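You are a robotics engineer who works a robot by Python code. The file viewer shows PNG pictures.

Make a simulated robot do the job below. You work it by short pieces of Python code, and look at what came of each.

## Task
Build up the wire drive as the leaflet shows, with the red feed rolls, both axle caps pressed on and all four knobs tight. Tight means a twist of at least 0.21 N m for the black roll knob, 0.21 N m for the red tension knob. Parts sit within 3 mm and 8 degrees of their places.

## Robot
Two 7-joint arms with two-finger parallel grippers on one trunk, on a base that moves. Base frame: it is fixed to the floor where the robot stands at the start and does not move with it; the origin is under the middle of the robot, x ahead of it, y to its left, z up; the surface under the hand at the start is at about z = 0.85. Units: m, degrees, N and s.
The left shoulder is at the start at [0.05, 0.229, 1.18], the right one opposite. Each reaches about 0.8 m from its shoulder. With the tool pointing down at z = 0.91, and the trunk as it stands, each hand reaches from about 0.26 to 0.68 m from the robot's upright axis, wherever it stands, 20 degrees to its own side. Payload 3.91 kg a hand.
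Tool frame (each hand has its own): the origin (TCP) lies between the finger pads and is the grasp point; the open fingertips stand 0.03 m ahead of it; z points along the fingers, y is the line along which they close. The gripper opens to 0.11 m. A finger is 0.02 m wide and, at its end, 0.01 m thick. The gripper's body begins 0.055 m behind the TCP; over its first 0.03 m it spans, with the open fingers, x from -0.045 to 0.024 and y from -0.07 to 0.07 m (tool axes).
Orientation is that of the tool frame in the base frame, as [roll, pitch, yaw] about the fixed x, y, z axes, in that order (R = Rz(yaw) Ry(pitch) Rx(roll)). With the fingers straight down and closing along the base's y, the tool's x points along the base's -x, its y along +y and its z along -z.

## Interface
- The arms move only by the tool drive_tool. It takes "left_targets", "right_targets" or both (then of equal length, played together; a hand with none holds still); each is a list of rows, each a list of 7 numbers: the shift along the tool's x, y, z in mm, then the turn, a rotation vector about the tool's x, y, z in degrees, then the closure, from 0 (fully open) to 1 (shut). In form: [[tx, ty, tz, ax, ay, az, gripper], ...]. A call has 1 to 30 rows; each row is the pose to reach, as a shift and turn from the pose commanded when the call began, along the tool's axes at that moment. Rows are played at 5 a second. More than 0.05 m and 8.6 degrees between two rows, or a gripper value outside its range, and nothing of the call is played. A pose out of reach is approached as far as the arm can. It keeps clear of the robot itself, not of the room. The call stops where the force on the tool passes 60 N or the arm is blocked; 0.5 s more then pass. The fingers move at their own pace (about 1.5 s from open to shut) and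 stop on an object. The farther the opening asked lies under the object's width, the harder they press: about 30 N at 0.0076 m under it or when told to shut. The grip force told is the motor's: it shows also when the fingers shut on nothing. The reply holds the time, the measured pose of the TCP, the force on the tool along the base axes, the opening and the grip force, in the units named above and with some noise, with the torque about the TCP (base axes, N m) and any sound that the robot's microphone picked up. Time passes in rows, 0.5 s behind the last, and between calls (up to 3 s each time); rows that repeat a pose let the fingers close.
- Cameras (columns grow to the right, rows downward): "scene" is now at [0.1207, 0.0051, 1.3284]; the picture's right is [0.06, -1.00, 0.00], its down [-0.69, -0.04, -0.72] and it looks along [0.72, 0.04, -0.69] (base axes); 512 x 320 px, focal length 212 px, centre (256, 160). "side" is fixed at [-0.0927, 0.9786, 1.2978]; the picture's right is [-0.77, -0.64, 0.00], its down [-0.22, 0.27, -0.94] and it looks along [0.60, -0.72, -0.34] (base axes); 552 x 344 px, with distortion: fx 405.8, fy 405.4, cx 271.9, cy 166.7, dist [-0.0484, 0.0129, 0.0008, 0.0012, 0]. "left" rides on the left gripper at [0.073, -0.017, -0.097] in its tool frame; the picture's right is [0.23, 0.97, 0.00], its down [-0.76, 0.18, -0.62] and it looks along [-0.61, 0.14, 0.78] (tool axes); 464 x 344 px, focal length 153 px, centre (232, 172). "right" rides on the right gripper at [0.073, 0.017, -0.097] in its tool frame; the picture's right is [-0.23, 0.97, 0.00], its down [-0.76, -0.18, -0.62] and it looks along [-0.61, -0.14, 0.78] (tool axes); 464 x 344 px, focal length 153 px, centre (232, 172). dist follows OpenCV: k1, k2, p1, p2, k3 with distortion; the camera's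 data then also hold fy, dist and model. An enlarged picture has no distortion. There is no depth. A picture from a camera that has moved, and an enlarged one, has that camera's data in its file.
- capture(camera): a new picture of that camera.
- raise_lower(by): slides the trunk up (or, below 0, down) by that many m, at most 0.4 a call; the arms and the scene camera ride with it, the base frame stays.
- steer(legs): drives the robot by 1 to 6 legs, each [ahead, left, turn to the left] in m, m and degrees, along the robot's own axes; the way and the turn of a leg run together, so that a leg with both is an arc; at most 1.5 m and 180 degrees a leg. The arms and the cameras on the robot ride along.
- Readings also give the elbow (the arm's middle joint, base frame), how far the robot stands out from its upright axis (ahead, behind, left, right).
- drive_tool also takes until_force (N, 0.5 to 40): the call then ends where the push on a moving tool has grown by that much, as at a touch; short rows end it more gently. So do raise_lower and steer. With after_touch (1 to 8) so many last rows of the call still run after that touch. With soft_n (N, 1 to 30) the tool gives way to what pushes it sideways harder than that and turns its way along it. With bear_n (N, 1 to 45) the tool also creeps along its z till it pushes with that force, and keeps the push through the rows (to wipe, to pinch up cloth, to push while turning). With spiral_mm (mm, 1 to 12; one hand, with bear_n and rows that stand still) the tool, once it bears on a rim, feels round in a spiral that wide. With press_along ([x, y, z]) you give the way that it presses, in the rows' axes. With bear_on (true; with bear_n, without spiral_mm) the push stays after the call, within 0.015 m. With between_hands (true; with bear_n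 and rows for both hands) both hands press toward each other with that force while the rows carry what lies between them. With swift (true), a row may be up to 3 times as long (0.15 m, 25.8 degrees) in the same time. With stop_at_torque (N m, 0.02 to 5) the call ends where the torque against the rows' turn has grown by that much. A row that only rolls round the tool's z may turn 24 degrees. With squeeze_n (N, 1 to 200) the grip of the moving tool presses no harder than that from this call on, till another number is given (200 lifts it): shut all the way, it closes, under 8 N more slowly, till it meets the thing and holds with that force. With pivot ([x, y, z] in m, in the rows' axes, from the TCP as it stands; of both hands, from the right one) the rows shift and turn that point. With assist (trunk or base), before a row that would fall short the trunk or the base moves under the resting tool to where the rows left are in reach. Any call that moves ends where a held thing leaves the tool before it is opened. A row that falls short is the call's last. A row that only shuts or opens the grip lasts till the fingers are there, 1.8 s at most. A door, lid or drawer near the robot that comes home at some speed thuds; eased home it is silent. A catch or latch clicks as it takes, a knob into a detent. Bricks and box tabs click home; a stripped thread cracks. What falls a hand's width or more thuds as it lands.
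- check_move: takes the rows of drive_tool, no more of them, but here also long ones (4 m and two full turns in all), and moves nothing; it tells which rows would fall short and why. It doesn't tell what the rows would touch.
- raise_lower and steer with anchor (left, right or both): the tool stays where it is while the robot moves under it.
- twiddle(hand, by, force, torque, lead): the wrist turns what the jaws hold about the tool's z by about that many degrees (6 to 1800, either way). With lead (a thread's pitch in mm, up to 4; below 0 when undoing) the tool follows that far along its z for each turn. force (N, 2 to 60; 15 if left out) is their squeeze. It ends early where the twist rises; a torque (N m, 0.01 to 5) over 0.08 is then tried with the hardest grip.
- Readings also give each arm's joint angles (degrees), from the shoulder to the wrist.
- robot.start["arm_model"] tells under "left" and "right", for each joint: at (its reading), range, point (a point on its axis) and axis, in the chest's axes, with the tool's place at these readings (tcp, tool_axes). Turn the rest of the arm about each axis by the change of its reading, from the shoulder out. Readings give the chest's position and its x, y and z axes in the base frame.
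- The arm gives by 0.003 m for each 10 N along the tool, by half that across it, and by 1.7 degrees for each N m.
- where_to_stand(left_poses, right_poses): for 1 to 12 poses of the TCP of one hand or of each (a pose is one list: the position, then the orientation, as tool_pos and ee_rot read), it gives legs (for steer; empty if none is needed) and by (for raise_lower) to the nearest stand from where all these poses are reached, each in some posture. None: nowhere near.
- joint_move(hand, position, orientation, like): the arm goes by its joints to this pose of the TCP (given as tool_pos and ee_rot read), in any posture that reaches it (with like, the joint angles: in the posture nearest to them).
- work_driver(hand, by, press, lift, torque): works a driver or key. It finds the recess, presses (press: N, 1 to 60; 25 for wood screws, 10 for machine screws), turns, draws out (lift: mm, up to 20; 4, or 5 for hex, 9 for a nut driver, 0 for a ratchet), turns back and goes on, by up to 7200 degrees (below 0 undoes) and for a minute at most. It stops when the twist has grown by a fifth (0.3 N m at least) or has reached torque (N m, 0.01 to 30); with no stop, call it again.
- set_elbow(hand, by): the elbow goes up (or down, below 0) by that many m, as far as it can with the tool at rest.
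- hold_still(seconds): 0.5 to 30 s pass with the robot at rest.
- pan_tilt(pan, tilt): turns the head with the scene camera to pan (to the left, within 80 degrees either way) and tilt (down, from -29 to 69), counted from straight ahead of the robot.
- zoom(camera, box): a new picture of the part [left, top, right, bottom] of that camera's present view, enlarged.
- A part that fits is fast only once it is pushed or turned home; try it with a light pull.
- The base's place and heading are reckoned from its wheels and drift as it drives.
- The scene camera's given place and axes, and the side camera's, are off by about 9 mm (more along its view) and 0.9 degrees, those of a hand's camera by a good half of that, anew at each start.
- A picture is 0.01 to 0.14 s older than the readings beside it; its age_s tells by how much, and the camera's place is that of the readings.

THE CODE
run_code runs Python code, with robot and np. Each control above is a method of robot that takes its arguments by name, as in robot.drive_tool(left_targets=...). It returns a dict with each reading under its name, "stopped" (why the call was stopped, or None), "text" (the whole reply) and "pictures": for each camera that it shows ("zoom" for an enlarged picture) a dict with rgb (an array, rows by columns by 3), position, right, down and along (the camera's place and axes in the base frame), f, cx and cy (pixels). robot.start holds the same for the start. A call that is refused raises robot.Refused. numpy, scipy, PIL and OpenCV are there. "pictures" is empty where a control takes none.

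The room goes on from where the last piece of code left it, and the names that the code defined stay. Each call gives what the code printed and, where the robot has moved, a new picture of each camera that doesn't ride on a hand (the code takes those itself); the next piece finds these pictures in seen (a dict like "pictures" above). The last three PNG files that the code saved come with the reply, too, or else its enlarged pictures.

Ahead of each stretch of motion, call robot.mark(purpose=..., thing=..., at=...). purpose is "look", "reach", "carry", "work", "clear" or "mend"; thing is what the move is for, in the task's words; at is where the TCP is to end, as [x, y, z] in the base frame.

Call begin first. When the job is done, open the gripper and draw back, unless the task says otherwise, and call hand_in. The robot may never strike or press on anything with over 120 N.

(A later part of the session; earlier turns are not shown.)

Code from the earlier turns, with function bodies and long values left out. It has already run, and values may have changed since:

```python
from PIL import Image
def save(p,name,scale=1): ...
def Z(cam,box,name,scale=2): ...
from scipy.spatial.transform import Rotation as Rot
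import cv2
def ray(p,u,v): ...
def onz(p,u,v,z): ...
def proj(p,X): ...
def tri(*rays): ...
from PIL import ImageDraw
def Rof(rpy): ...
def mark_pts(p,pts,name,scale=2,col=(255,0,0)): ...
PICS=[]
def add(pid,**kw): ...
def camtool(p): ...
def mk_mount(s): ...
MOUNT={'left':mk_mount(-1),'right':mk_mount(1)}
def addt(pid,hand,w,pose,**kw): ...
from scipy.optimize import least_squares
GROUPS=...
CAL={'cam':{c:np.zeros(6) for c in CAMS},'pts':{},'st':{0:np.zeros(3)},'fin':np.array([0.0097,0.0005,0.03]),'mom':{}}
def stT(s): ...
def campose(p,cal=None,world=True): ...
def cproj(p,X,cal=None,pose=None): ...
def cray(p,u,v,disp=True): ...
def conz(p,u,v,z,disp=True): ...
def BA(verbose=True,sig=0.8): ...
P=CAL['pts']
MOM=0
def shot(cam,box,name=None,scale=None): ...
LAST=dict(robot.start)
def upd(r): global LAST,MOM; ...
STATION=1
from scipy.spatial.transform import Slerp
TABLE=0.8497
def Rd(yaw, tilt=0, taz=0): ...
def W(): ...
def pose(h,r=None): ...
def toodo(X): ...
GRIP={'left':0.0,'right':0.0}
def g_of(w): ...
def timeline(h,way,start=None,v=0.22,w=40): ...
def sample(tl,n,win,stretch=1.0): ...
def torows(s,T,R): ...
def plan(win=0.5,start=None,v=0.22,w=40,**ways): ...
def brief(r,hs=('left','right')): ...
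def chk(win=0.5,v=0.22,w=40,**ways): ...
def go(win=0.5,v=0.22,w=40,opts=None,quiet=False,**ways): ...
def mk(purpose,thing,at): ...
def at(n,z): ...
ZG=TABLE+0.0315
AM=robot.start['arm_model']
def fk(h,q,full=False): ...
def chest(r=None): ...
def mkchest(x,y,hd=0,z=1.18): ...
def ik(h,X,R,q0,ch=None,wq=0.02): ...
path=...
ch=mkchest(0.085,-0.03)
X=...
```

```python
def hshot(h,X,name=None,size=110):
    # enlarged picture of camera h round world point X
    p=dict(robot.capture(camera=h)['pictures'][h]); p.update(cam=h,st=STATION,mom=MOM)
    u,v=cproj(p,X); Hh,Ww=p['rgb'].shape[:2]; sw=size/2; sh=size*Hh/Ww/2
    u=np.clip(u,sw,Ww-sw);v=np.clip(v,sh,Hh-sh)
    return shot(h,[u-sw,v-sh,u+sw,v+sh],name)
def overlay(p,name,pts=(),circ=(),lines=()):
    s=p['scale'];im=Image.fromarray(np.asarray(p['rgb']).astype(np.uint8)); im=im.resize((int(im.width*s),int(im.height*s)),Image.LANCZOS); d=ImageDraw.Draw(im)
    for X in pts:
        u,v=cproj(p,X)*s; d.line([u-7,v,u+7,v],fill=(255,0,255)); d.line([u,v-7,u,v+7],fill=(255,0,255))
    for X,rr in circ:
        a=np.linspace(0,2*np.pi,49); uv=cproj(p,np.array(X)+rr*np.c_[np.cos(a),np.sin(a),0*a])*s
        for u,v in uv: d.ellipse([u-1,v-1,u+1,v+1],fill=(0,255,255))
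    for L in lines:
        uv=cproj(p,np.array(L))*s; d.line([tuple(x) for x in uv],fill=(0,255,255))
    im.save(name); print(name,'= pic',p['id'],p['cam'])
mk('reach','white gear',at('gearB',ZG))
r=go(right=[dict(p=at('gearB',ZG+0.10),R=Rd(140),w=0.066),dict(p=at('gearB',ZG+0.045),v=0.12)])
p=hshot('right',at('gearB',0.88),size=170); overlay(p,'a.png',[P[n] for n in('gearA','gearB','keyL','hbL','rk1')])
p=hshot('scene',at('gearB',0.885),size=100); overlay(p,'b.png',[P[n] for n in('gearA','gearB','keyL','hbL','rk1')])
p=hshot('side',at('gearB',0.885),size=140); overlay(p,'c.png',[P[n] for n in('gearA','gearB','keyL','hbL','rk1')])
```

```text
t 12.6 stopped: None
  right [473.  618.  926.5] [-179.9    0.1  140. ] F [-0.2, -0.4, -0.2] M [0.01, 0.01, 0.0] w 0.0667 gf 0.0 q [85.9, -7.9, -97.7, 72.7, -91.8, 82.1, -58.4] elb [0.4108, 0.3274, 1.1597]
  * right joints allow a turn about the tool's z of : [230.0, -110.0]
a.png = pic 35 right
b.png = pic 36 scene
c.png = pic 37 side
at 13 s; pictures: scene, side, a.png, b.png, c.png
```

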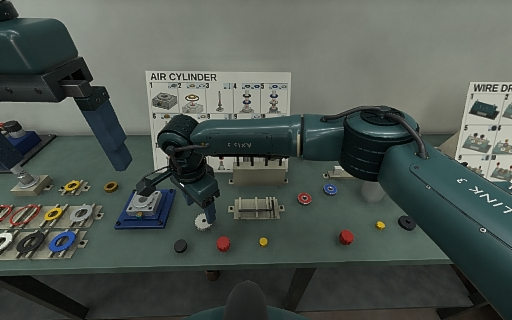

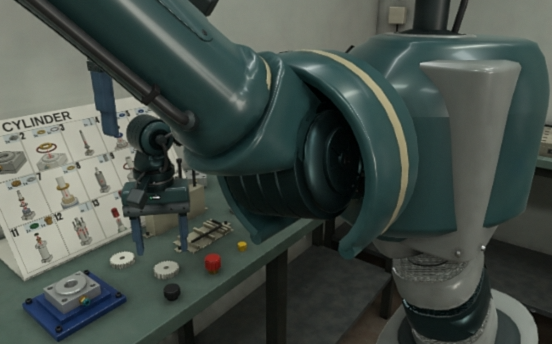

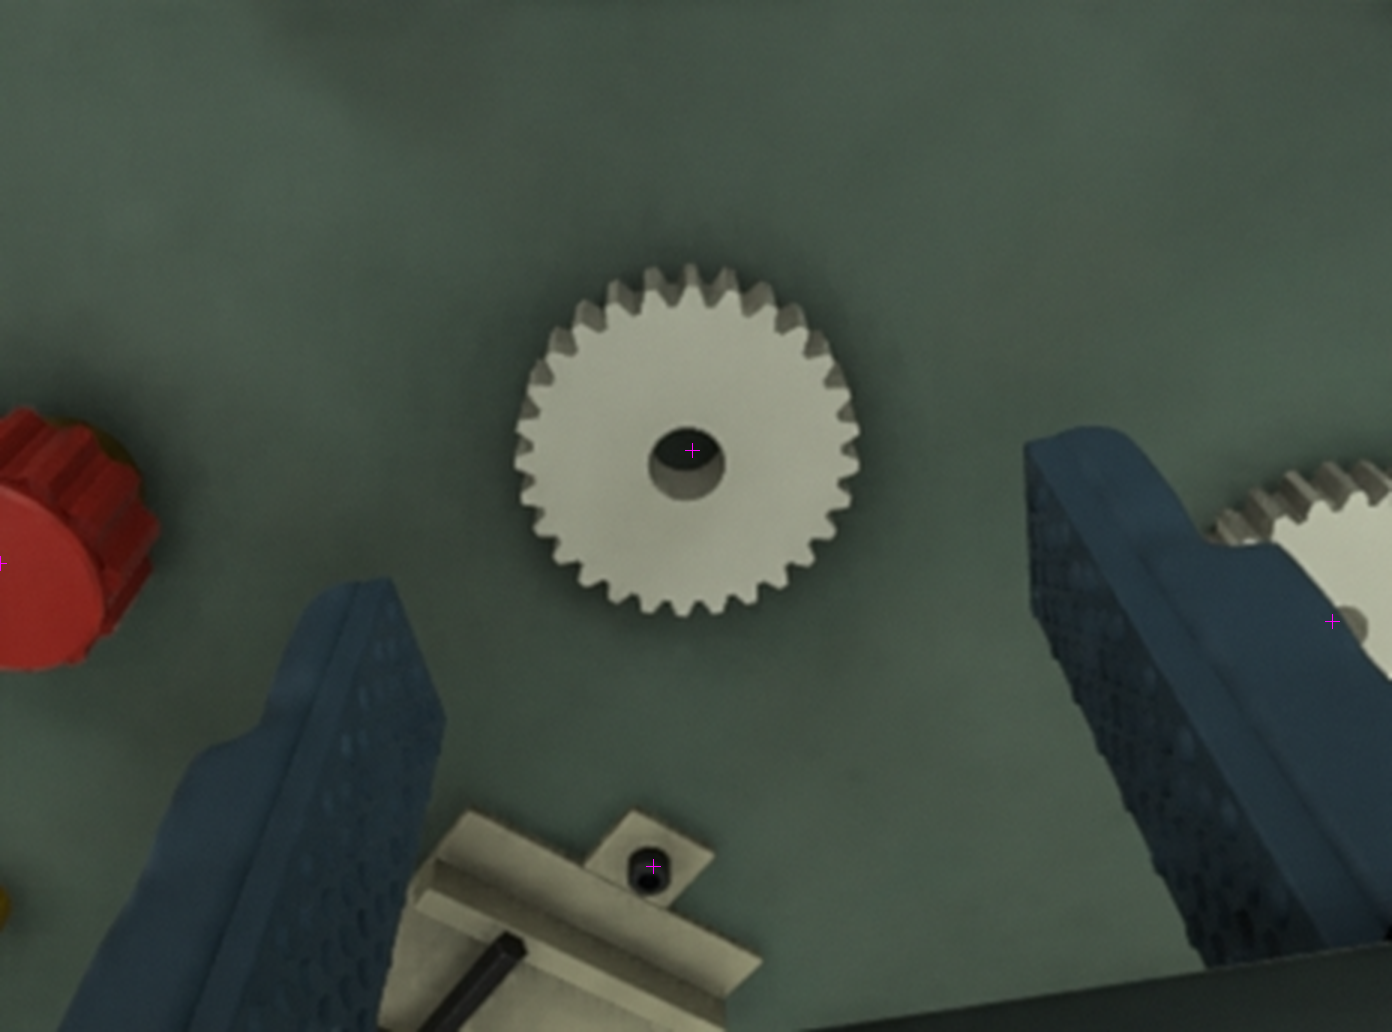

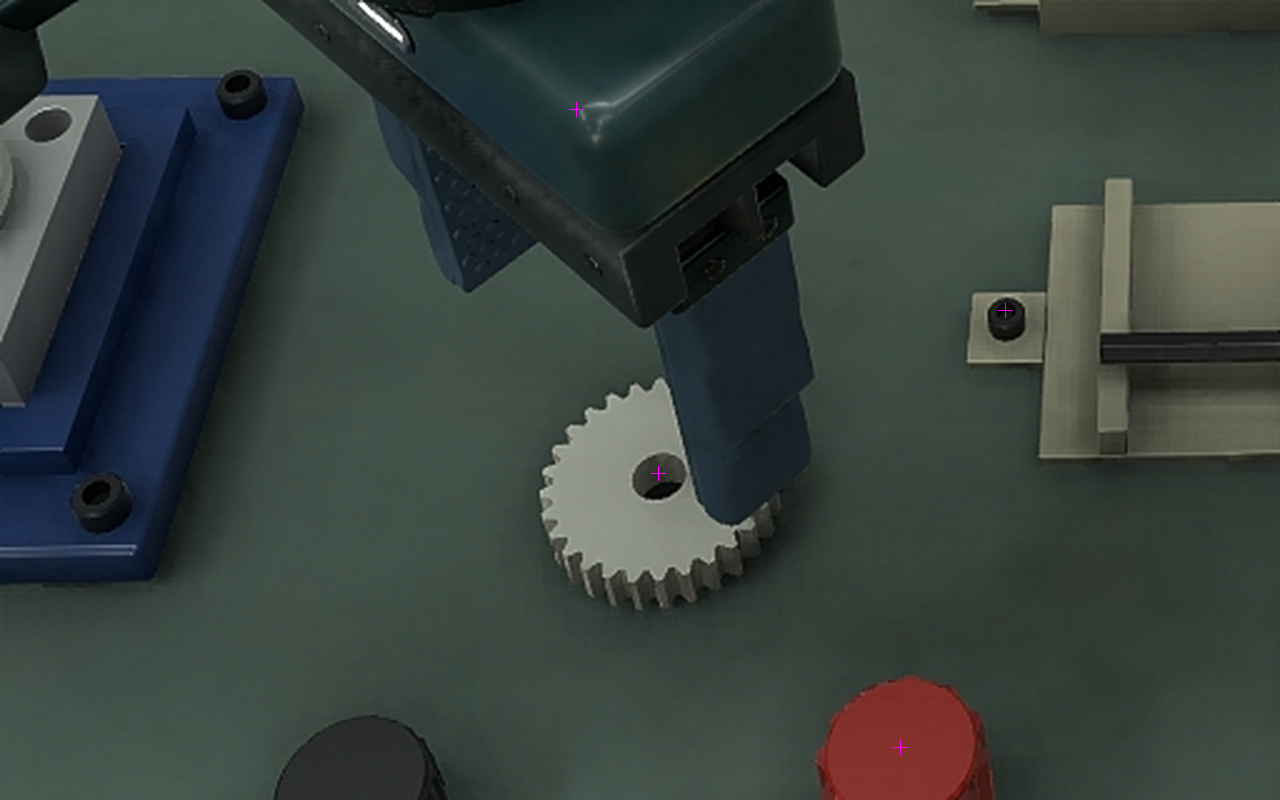

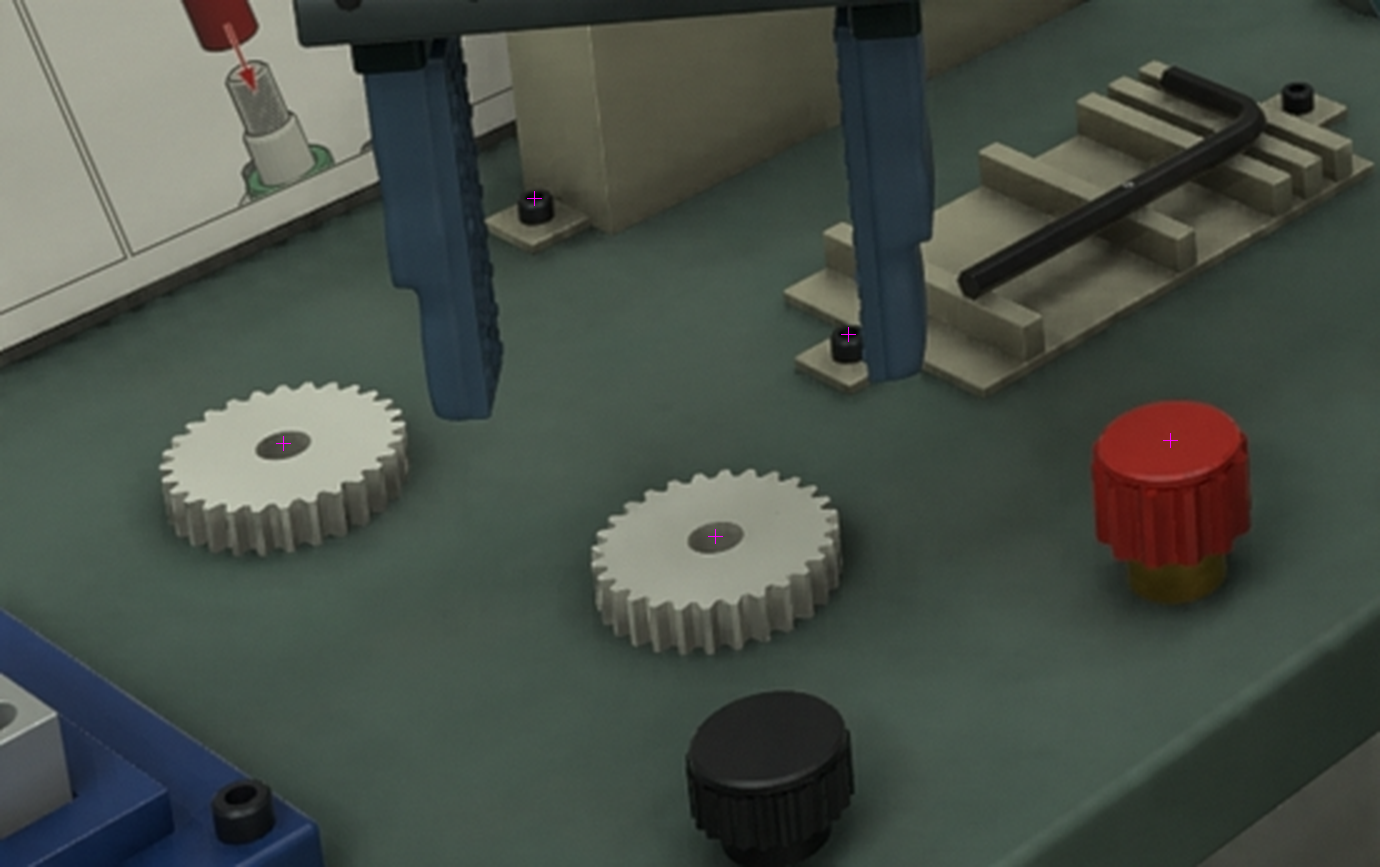

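```python
add(35,gearB=(686,464),keyL=(649,880)); add(36,gearB=(658,476),keyL=(1006,310),rk1=(899,744),cbFR=(99,490),cbBR=(238,84)); add(37,gearB=(715,537),gearA=(283,445),hbL=(535,198),cbFR=(241,796),keyR=(1297,90),bk1=(769,738))
add(33,cbFR=(90,473),cbBR=(183,203)); add(30,cbFR=(649,239),cbBR=(613,412))
tp=camtool(PICS[35]); addt(35,'right',0.0667,tp,pp=(1023,443),pm=(1030,605),mp=(390,577),mm=(447,718)); addt(36,'right',0.0667,tp,pp=(468,292)); addt(37,'right',0.0667,tp,pp=(490,418),mp=(870,382))
BA()
def toolvis(p):
    # tool pose in the world from a hand picture with all corrections
    R,t=campose(p);h=p['cam'];Rm,tm=MOUNT[h];c=CAL['cam'][h]
    Rmc=Rm@cv2.Rodrigues(c[3:].copy())[0];tmc=tm+Rm@c[:3];Rt=R@Rmc.T
    return t-Rt@tmc,Rt
def intool(p,u,v,zt):
    # point of a hand picture on the plane z=zt of the tool frame
    h=p['cam'];Rm,tm=MOUNT[h];c=CAL['cam'][h];Rmc=Rm@cv2.Rodrigues(c[3:].copy())[0];tmc=tm+Rm@c[:3]
    d=Rmc@np.array([(u/p['scale']-p['cx'])/p['f'],(v/p['scale']-p['cy'])/p['f'],1]); return tmc+d*(zt-tmc[2])/d[2]
print(toolvis(PICS[35])[0],camtool(PICS[35])[0],pose('right')[0],P['gearB'],P['gearA'])
```

```text
rms px 0.3733320693790798
   (6, 'bk1', array([-0.6194,  1.9347]))
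   (27, 'pFR', array([-1.1073, -1.4835]))
   (30, 'rk1', array([-1.561 , -0.6961]))
   (33, 'bk1', array([ 0.4545, -1.6318]))
   (14, ('left', 1, -1), array([-1.4   ,  0.2561]))
   (0, 'boltFL', array([0.0768, 1.3843]))
scene [ 1.4  3.2 -0.4] [ 0.49  0.68 -0.84] sd [0.6 0.9 0.8] [0.08 0.07 0.06]
side [-5.8 -2.3  3.5] [-0.25 -0.18 -0.18] sd [1.4 1.2 1.8] [0.06 0.07 0.07]
left [-4.7 -4.8 -2.1] [ 0.19 -0.    0.26] sd [0.3 0.5 0.7] [0.1  0.1  0.07]
right [-7.   4.7  7.3] [ 0.26 -0.17 -0.25] sd [0.3 0.5 0.6] [0.12 0.09 0.06]
fin [0.0096 0.0008 0.0298] st {0: array([0., 0., 0.]), 1: array([-1.38, -1.59,  0.  ])}
[0.4729 0.617  0.9283] [0.4746 0.6181 0.9289] [0.4726 0.6171 0.9265] [0.4718 0.6148 0.8614] [0.5635 0.6506 0.8614]
at 13 s; pictures: none, as the robot has not moved
```

```python
TABLE=0.851; ZG=TABLE+0.0315
d=at('gearB',ZG)-toolvis(PICS[35])[0]
r=go(win=0.4,right=[dict(d=[d[0],d[1],d[2]*0.6],v=0.08,w=0.06),dict(d=[0,0,d[2]*0.4],v=0.05,w=0.056),dict(t=0.3),dict(w=0.036,t=0.4),dict(t=0.2)])
p=hshot('right',at('gearB',0.862),'a.png',size=110)
p=hshot('side',at('gearB',0.87),'b.png',size=92)
print(camtool(PICS[-2])[0],LAST['right_tool_pos'],LAST['chest position'])
```

```text
t 15.5 stopped: None
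  right [471.5 615.7 879.9] [-179.8    0.1  140. ] F [0.2, 0.0, 0.4] M [0.02, -0.03, -0.01] w 0.0422 gf 24.0 q [81.5, -8.6, -101.2, 70.3, -94.8, 78.2, -59.1] elb [0.4069, 0.3321, 1.1347]
  * left_mean force : [0.02, 0.05, 0.06]
  * right_mean force : [0.12, -0.03, 0.38]
  * right joints allow a turn about the tool's z of : [230.0, -110.0]
a.png = pic 38 right f 645.3
b.png = pic 39 side f 2389.2
[0.4735 0.6152 0.8814] [0.4729, 0.6172, 0.8799] [0.0552, 0.4924, 1.1833]
at 16 s; pictures: scene, side, a.png, b.png
```

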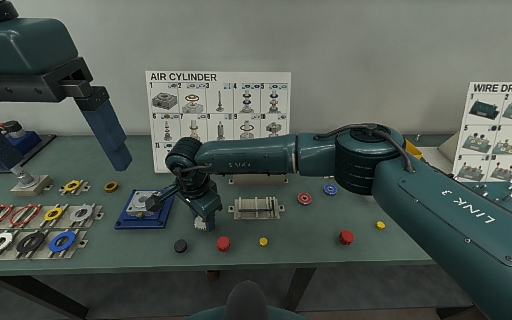

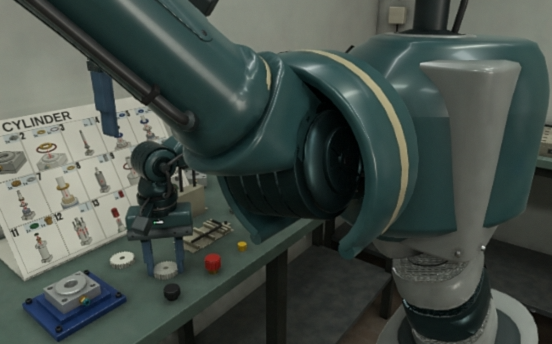

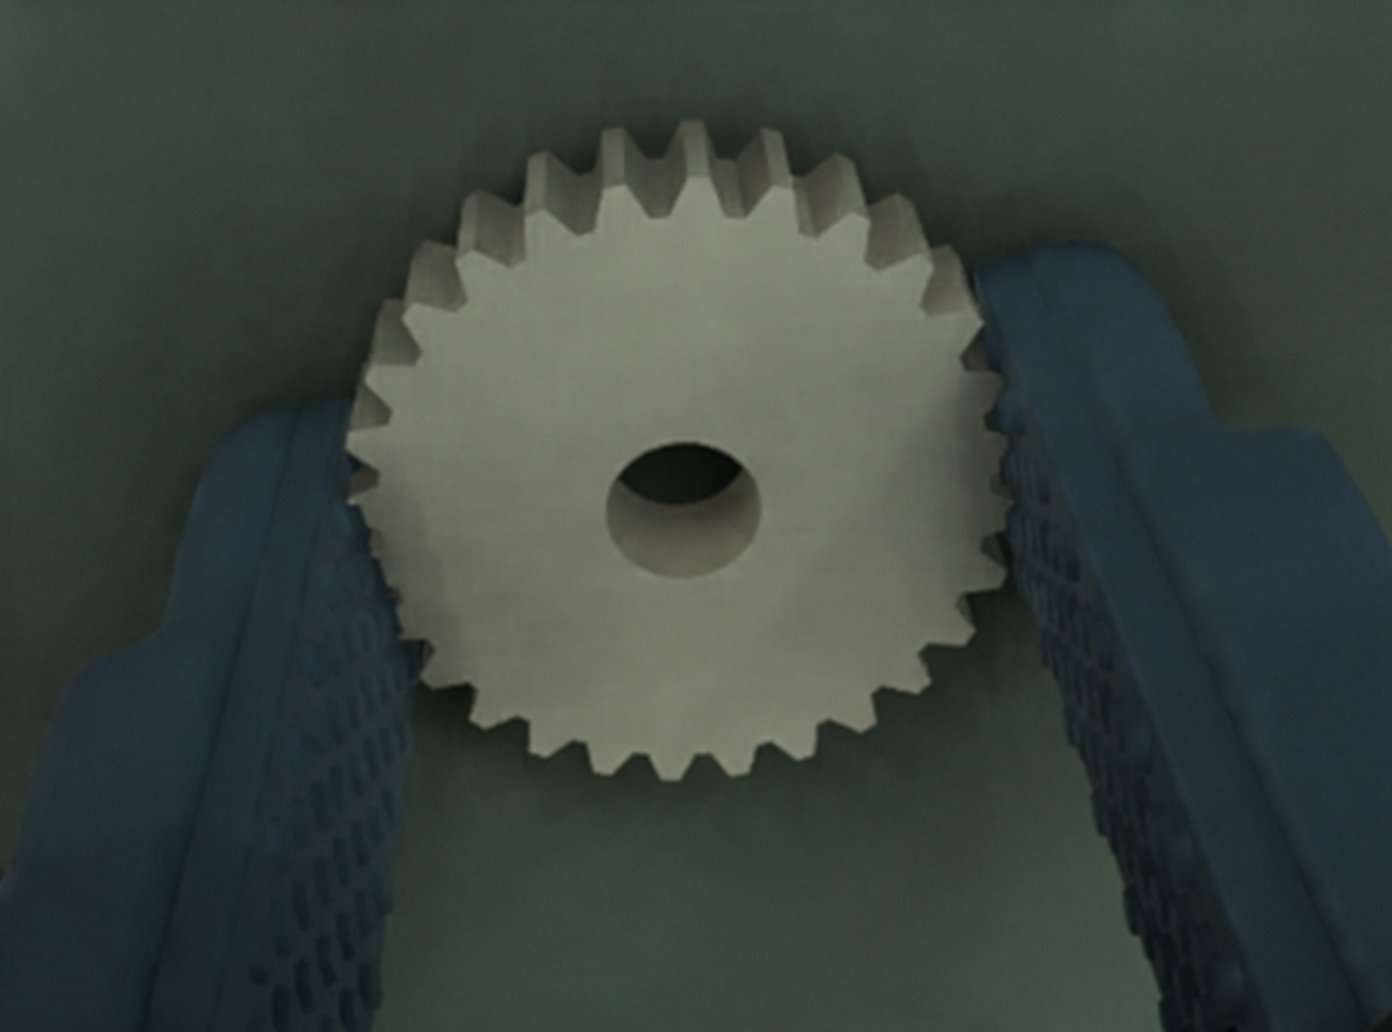

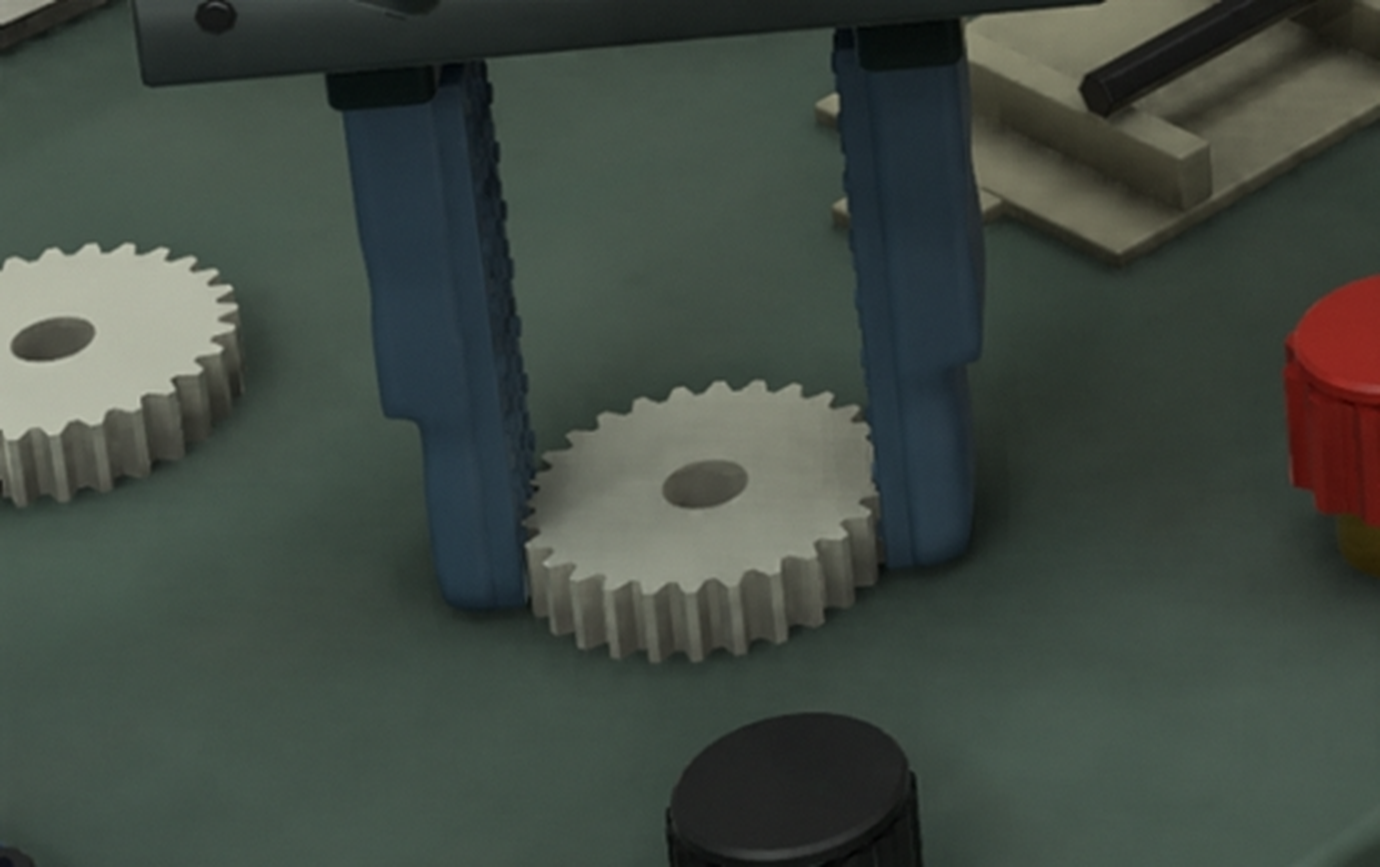

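```python
print('gear in tool',intool(PICS[38],684,509,0.0202)*1000)
mk('carry','white gear',[0.48,0.38,1.04])
r=go(right=[dict(d=[0,0,0.05],v=0.1),dict(p=[0.475,0.55,1.01],R=Rd(128)),dict(p=[0.48,0.38,1.04],R=Rd(92.3))])
mk('reach','second white gear',at('gearA',ZG))
q,e=ik('left',at('gearA',1.0),Rd(-135),[70,35,-55,90,-80,90,-100])
r=upd(robot.joint_move(hand='left',position=toodo(at('gearA',1.0)).tolist(),orientation=[180,0,-135],like=q.tolist())); brief(r)
p=hshot('left',at('gearA',0.88),size=200); overlay(p,'a.png',[P[n] for n in('gearA','keyL','hbL','cbBR','cbFR','bk1','rk1')])
p=hshot('right',pose('right')[0]+[0,0,-0.02],'b.png',size=110)
```

```text
gear in tool [ 1.2569  0.1011 20.2   ]
t 18.3 stopped: None
  right [ 480.2  377.9 1041.8] [179.9  -0.1  92.2] F [0.9, 0.4, -0.8] M [-0.03, 0.0, 0.03] w 0.0422 gf 23.5 q [97.5, 35.9, -90.1, 107.1, -82.9, 92.3, -20.3] elb [0.3691, 0.1011, 1.2163]
  * right joints allow a turn about the tool's z of : [190.0, -150.0]
t 22.3 stopped: None
  left [ 562.1  651.1 1001. ] [-180.     0.1 -134.8] F [0.6, 0.2, 0.5] M [-0.02, -0.02, 0.04] w 0.1098 gf 0.1 q [77.3, 32.1, -69.4, 88.2, -101.5, 103.1, -82.5] elb [0.3717, 0.8715, 1.123]
  right [ 480.2  378.  1041.8] [179.9  -0.1  92.2] F [0.8, 0.0, -0.4] M [-0.03, 0.02, -0.01] w 0.0422 gf 23.8 q [99.0, 35.8, -91.1, 107.0, -81.8, 91.8, -20.5] elb [0.3709, 0.1025, 1.2175]
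a.png = pic 40 left
b.png = pic 41 right f 645.6
at 22 s; pictures: scene, side, a.png, b.png
```

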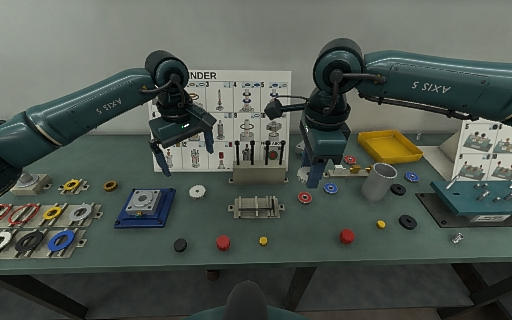

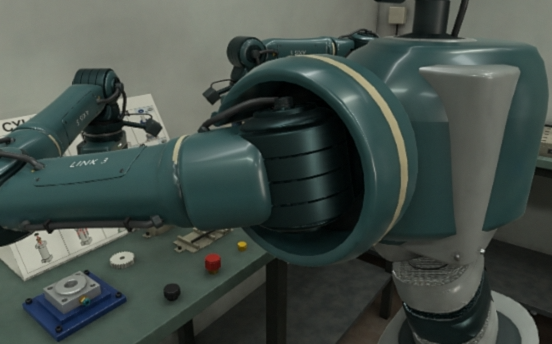

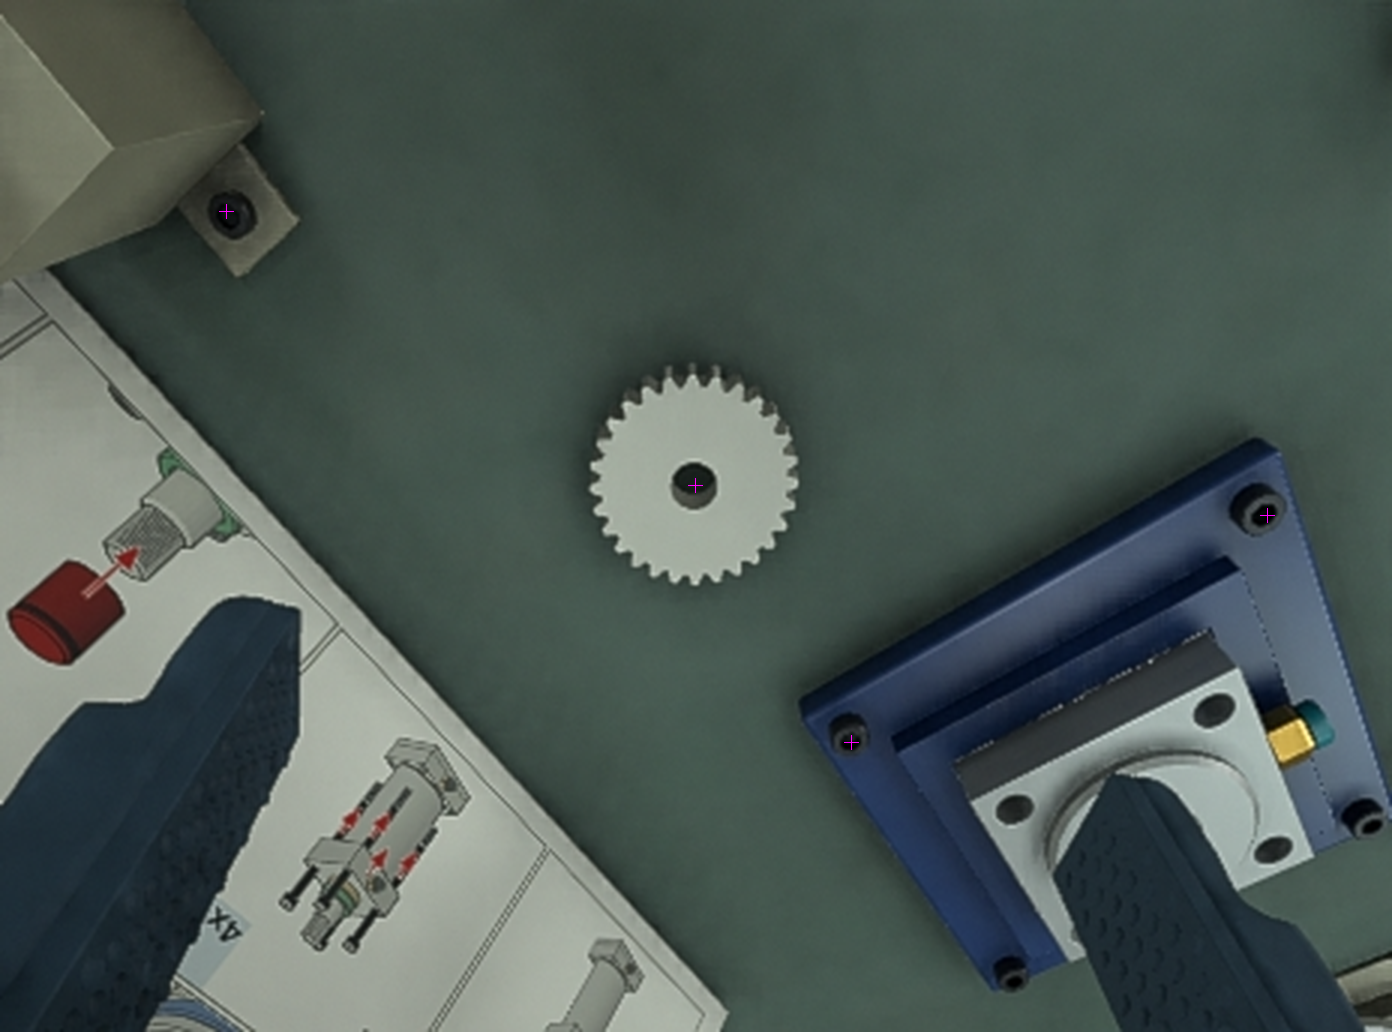

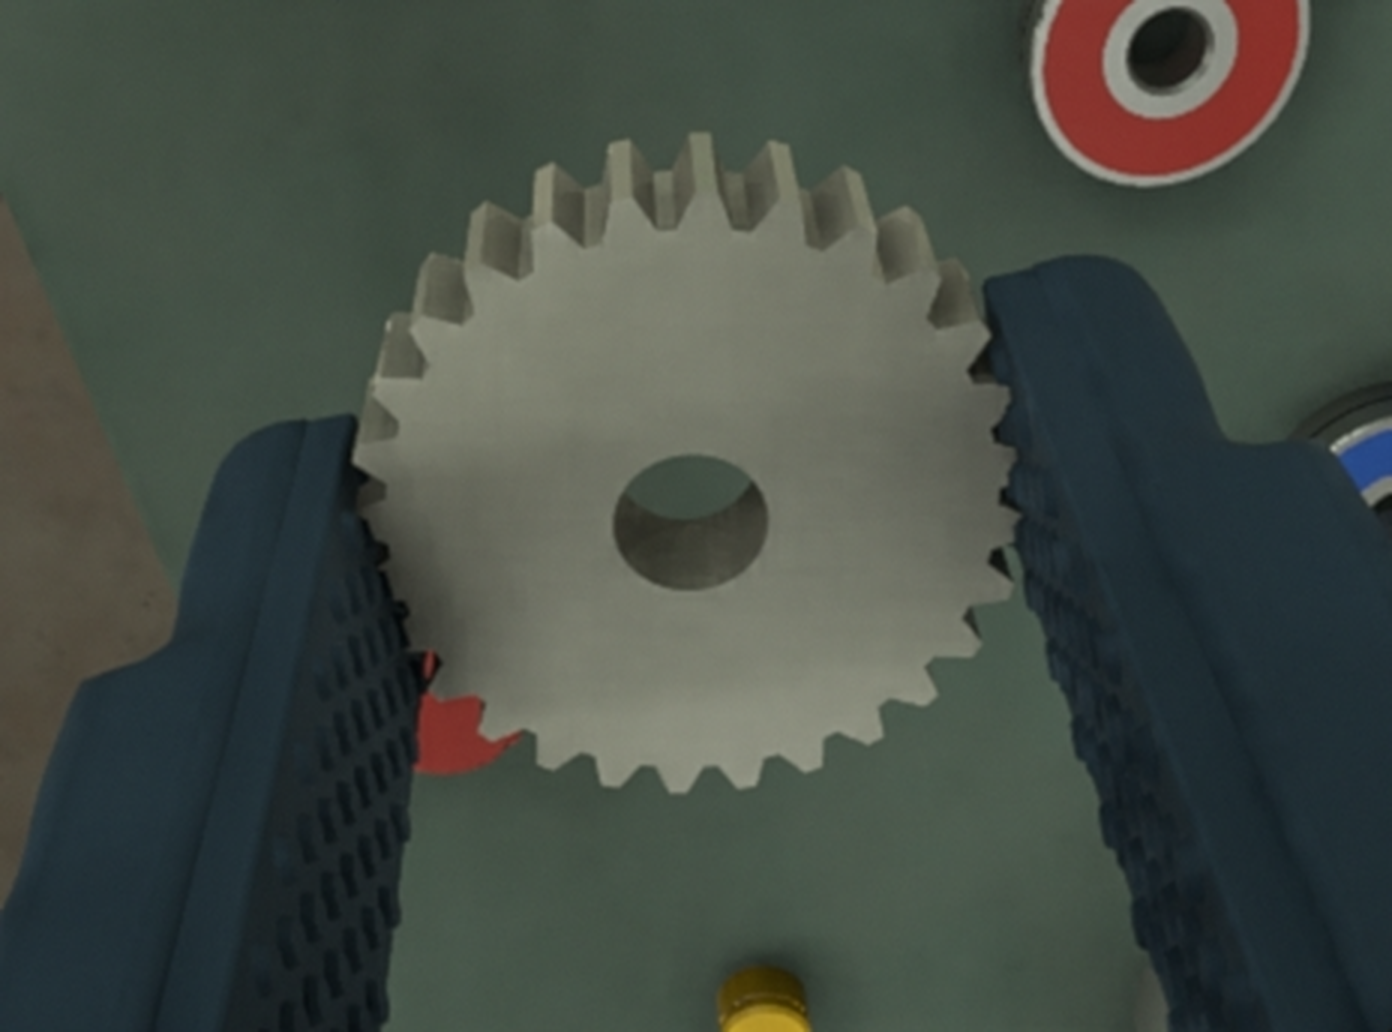

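```python
add(40,gearA=(694,486),hbL=(229,216),cbBR=(851,743),cbFR=(1264,515)); addt(40,'left',0.1098,camtool(PICS[40]),mp=(300,607),mm=(299,735),pp=(1113,772),pm=(1053,872))
BA(False)
Tv,Rv=toolvis(PICS[40]); G=conz(PICS[40],694,486,P['gearA'][2]); print(Tv,G,P['gearA'],pose('left')[0])
d=np.array([G[0],G[1],P['gearA'][2]+0.0215])-Tv
r=go(win=0.4,left=[dict(d=[d[0],d[1],d[2]+0.03],v=0.12,w=0.06),dict(d=[0,0,-0.03],v=0.05,w=0.056),dict(t=0.3),dict(w=0.034,t=0.4),dict(t=0.2)])
p=hshot('left',at('gearA',0.862),'a.png',size=110)
p=hshot('side',at('gearA',0.87),'b.png',size=92)
```

```text
[0.5628 0.6513 1.    ] [0.5638 0.6507 0.8611] [0.5637 0.6509 0.8611] [0.5621 0.6512 1.001 ]
t 25.9 stopped: None
  left [564.6 650.1 882. ] [ 179.9   -0.1 -134.9] F [0.1, -0.4, 0.1] M [-0.02, -0.01, 0.01] w 0.0418 gf 30.1 q [67.1, 31.3, -75.2, 84.1, -109.5, 90.4, -85.2] elb [0.361, 0.867, 1.0751]
  * left_mean force : [-0.1, 0.06, -0.02]
  * right_mean force : [-0.07, 0.06, -0.2]
  * left joints allow a turn about the tool's z of : [90.0, -270.0]
a.png = pic 42 left f 645.3
b.png = pic 43 side f 2365.6
at 26 s; pictures: scene, side, a.png, b.png
```

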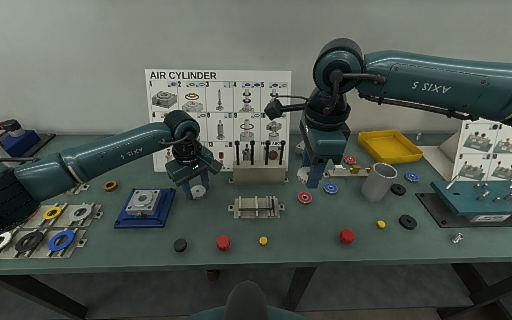

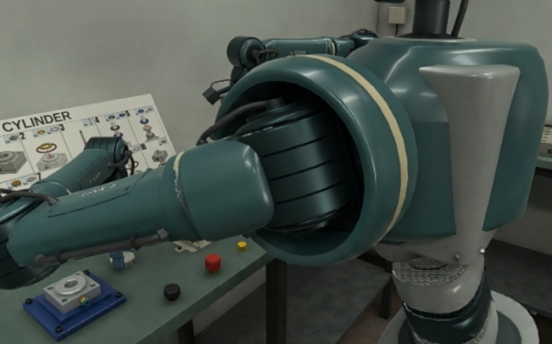

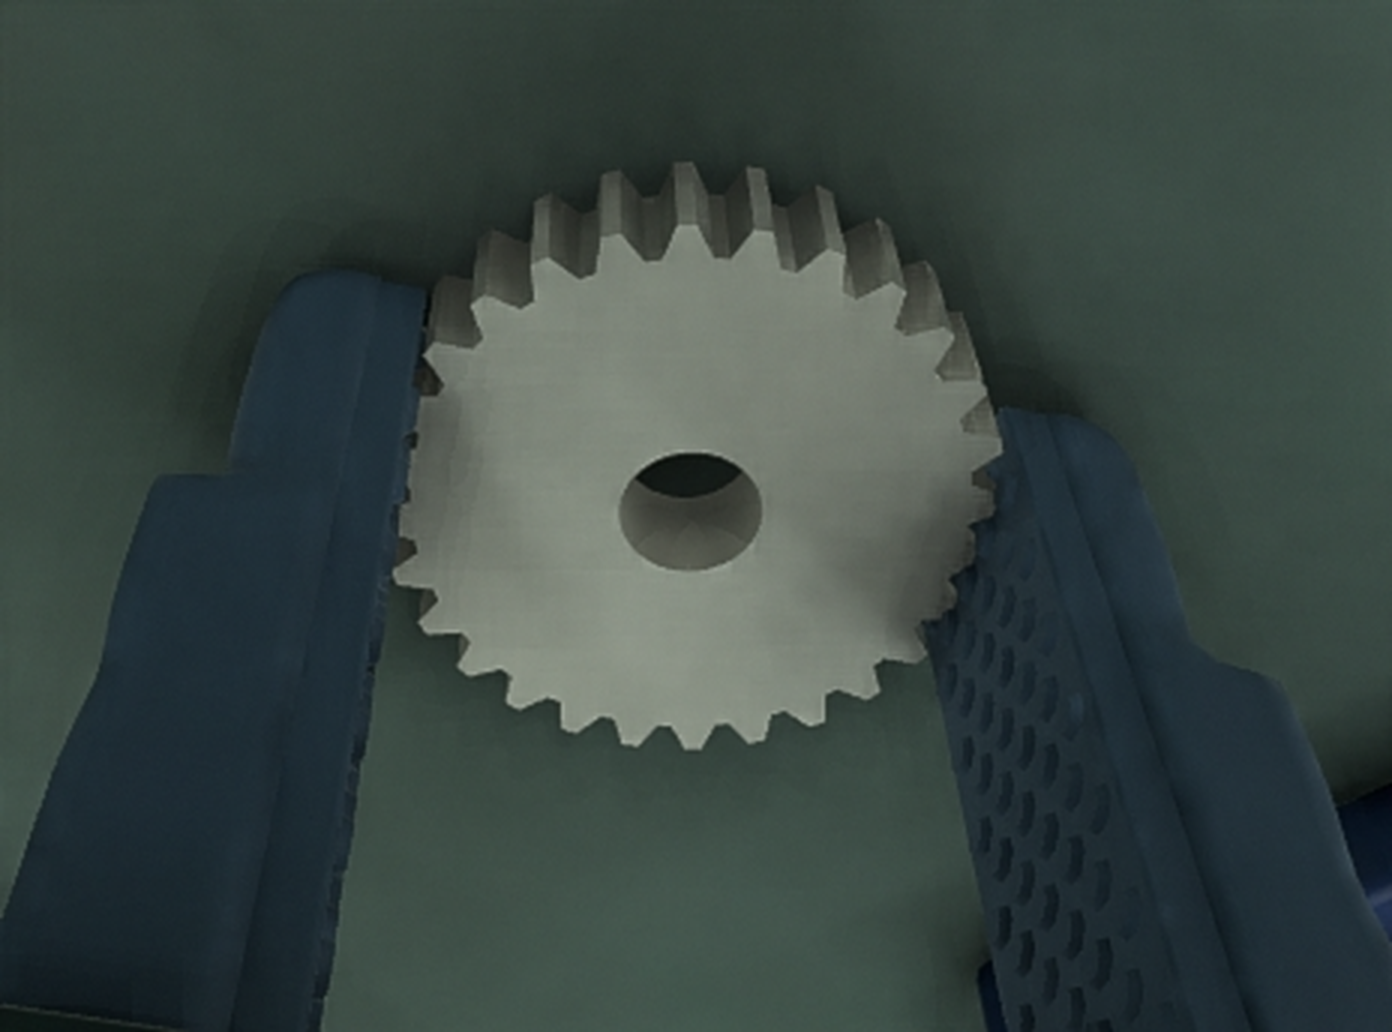

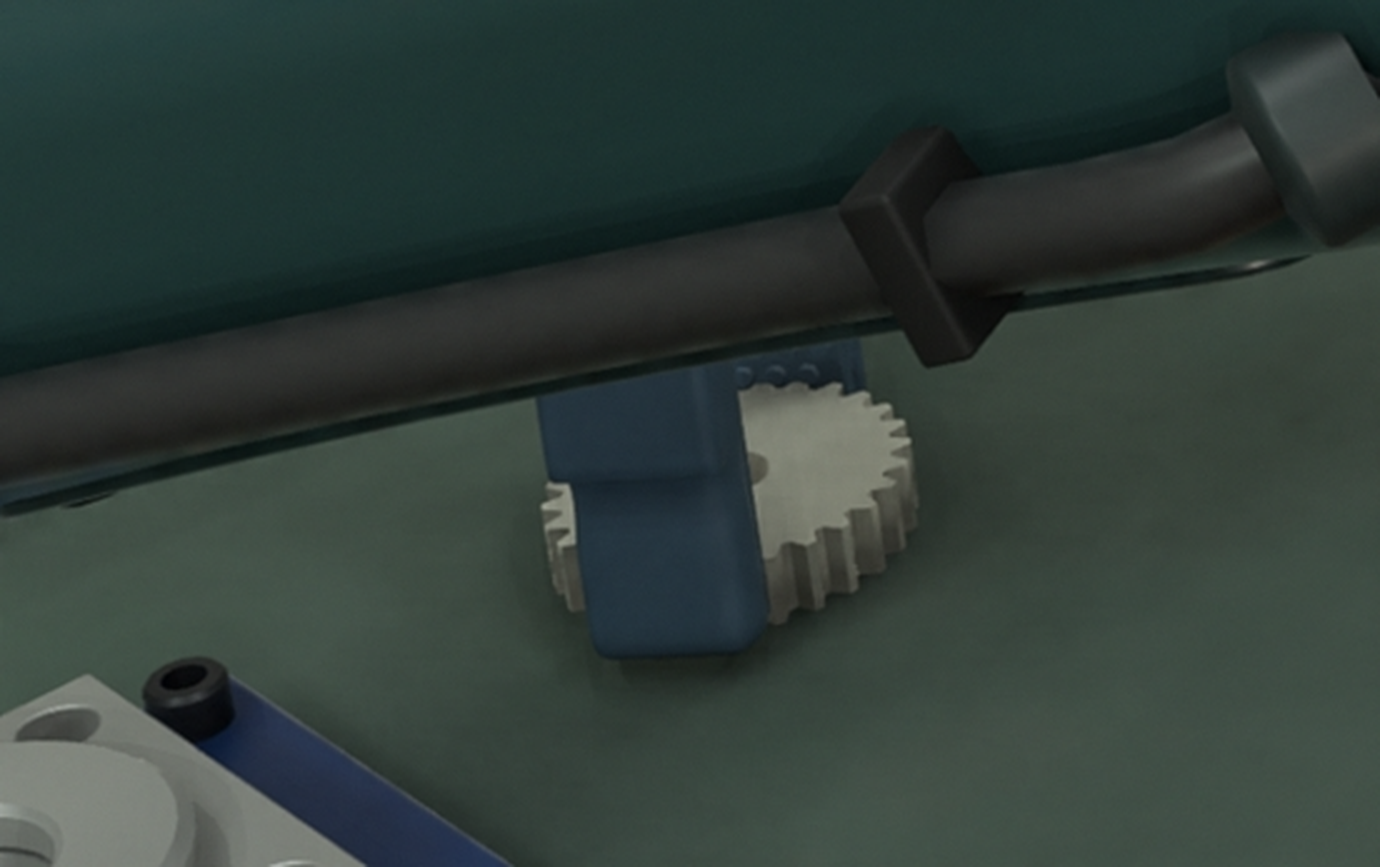

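```python
print('gear in tool',intool(PICS[42],690,511,0.0212)*1000)
mk('carry','white gears',[0.505,0.16,1.04])
r=go(left=[dict(d=[0,0,0.05],v=0.1),dict(p=[0.48,0.68,1.04],R=Rd(-88))])
def drive_to(x,y,hd):
    global STATION
    c,C=chest(); h0=np.degrees(np.arctan2(C[1,0],C[0,0])); d=C.T@(np.array([x,y,c[2]])-c)
    r=upd(robot.steer(legs=[[round(float(d[0]),4),round(float(d[1]),4),round(float(hd-h0),2) if abs(hd-h0)>1.5 else 0]]))
    CAL['st'][STATION+1]=CAL['st'][STATION].copy(); STATION+=1
    brief(r); print(r['chest position'],r['robot x, y, heading'],r['stands out']); return r
r=drive_to(0.08,-0.03,0.5)
DP=['pFL','pFR','pBL','pBR','studL','studR','shL','shR','pin','pvL','pvR','boltFL','boltFR']
p=hshot('right',at('shR',0.95),size=170); overlay(p,'a.png',[P[n] for n in DP])
p=hshot('scene',[0.53,-0.1,0.92],size=130); overlay(p,'b.png',[P[n] for n in DP])
p=hshot('left',[0.6,0.17,0.87],size=220); overlay(p,'c.png',[P[n] for n in ('tube','pr1','pr2','cap2','red1','red2','blue1','blue2','gbL','gbR','rk2')])
```

```text
gear in tool [ 0.8546 -0.3115 21.2   ]
t 28.6 stopped: None
  left [ 479.2  680.9 1040.2] [-179.7    0.   -87.9] F [-0.5, 0.1, -0.3] M [0.0, 0.02, -0.02] w 0.0418 gf 30.0 q [86.1, 46.2, -75.3, 110.0, -88.7, 102.1, -25.0] elb [0.3301, 0.9353, 1.1679]
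  * left joints allow a turn about the tool's z of : [140.0, -190.0]
t 33.8 stopped: None
  left [ 500.6  150.  1039.4] [-179.6    0.1  -89.8] F [-0.3, -0.3, -0.7] M [0.01, -0.03, -0.03] w 0.0418 gf 29.6 q [86.1, 46.2, -75.3, 110.1, -88.8, 102.1, -25.0] elb [0.3576, 0.4108, 1.1677]
  right [ 492.5 -150.7 1042.1] [180.    0.   90.7] F [-0.1, 0.0, -0.9] M [0.0, 0.01, 0.01] w 0.0422 gf 23.5 q [99.2, 35.8, -91.0, 106.9, -81.6, 92.0, -20.5] elb [0.3746, -0.426, 1.2161]
[0.0731, -0.0262, 1.1766] [0.0707, -0.0301, -1.2] [0.483, 0.295, 0.505, 0.451]
a.png = pic 44 right
b.png = pic 45 scene
c.png = pic 46 left
at 34 s; pictures: scene, side, a.png, b.png, c.png
```

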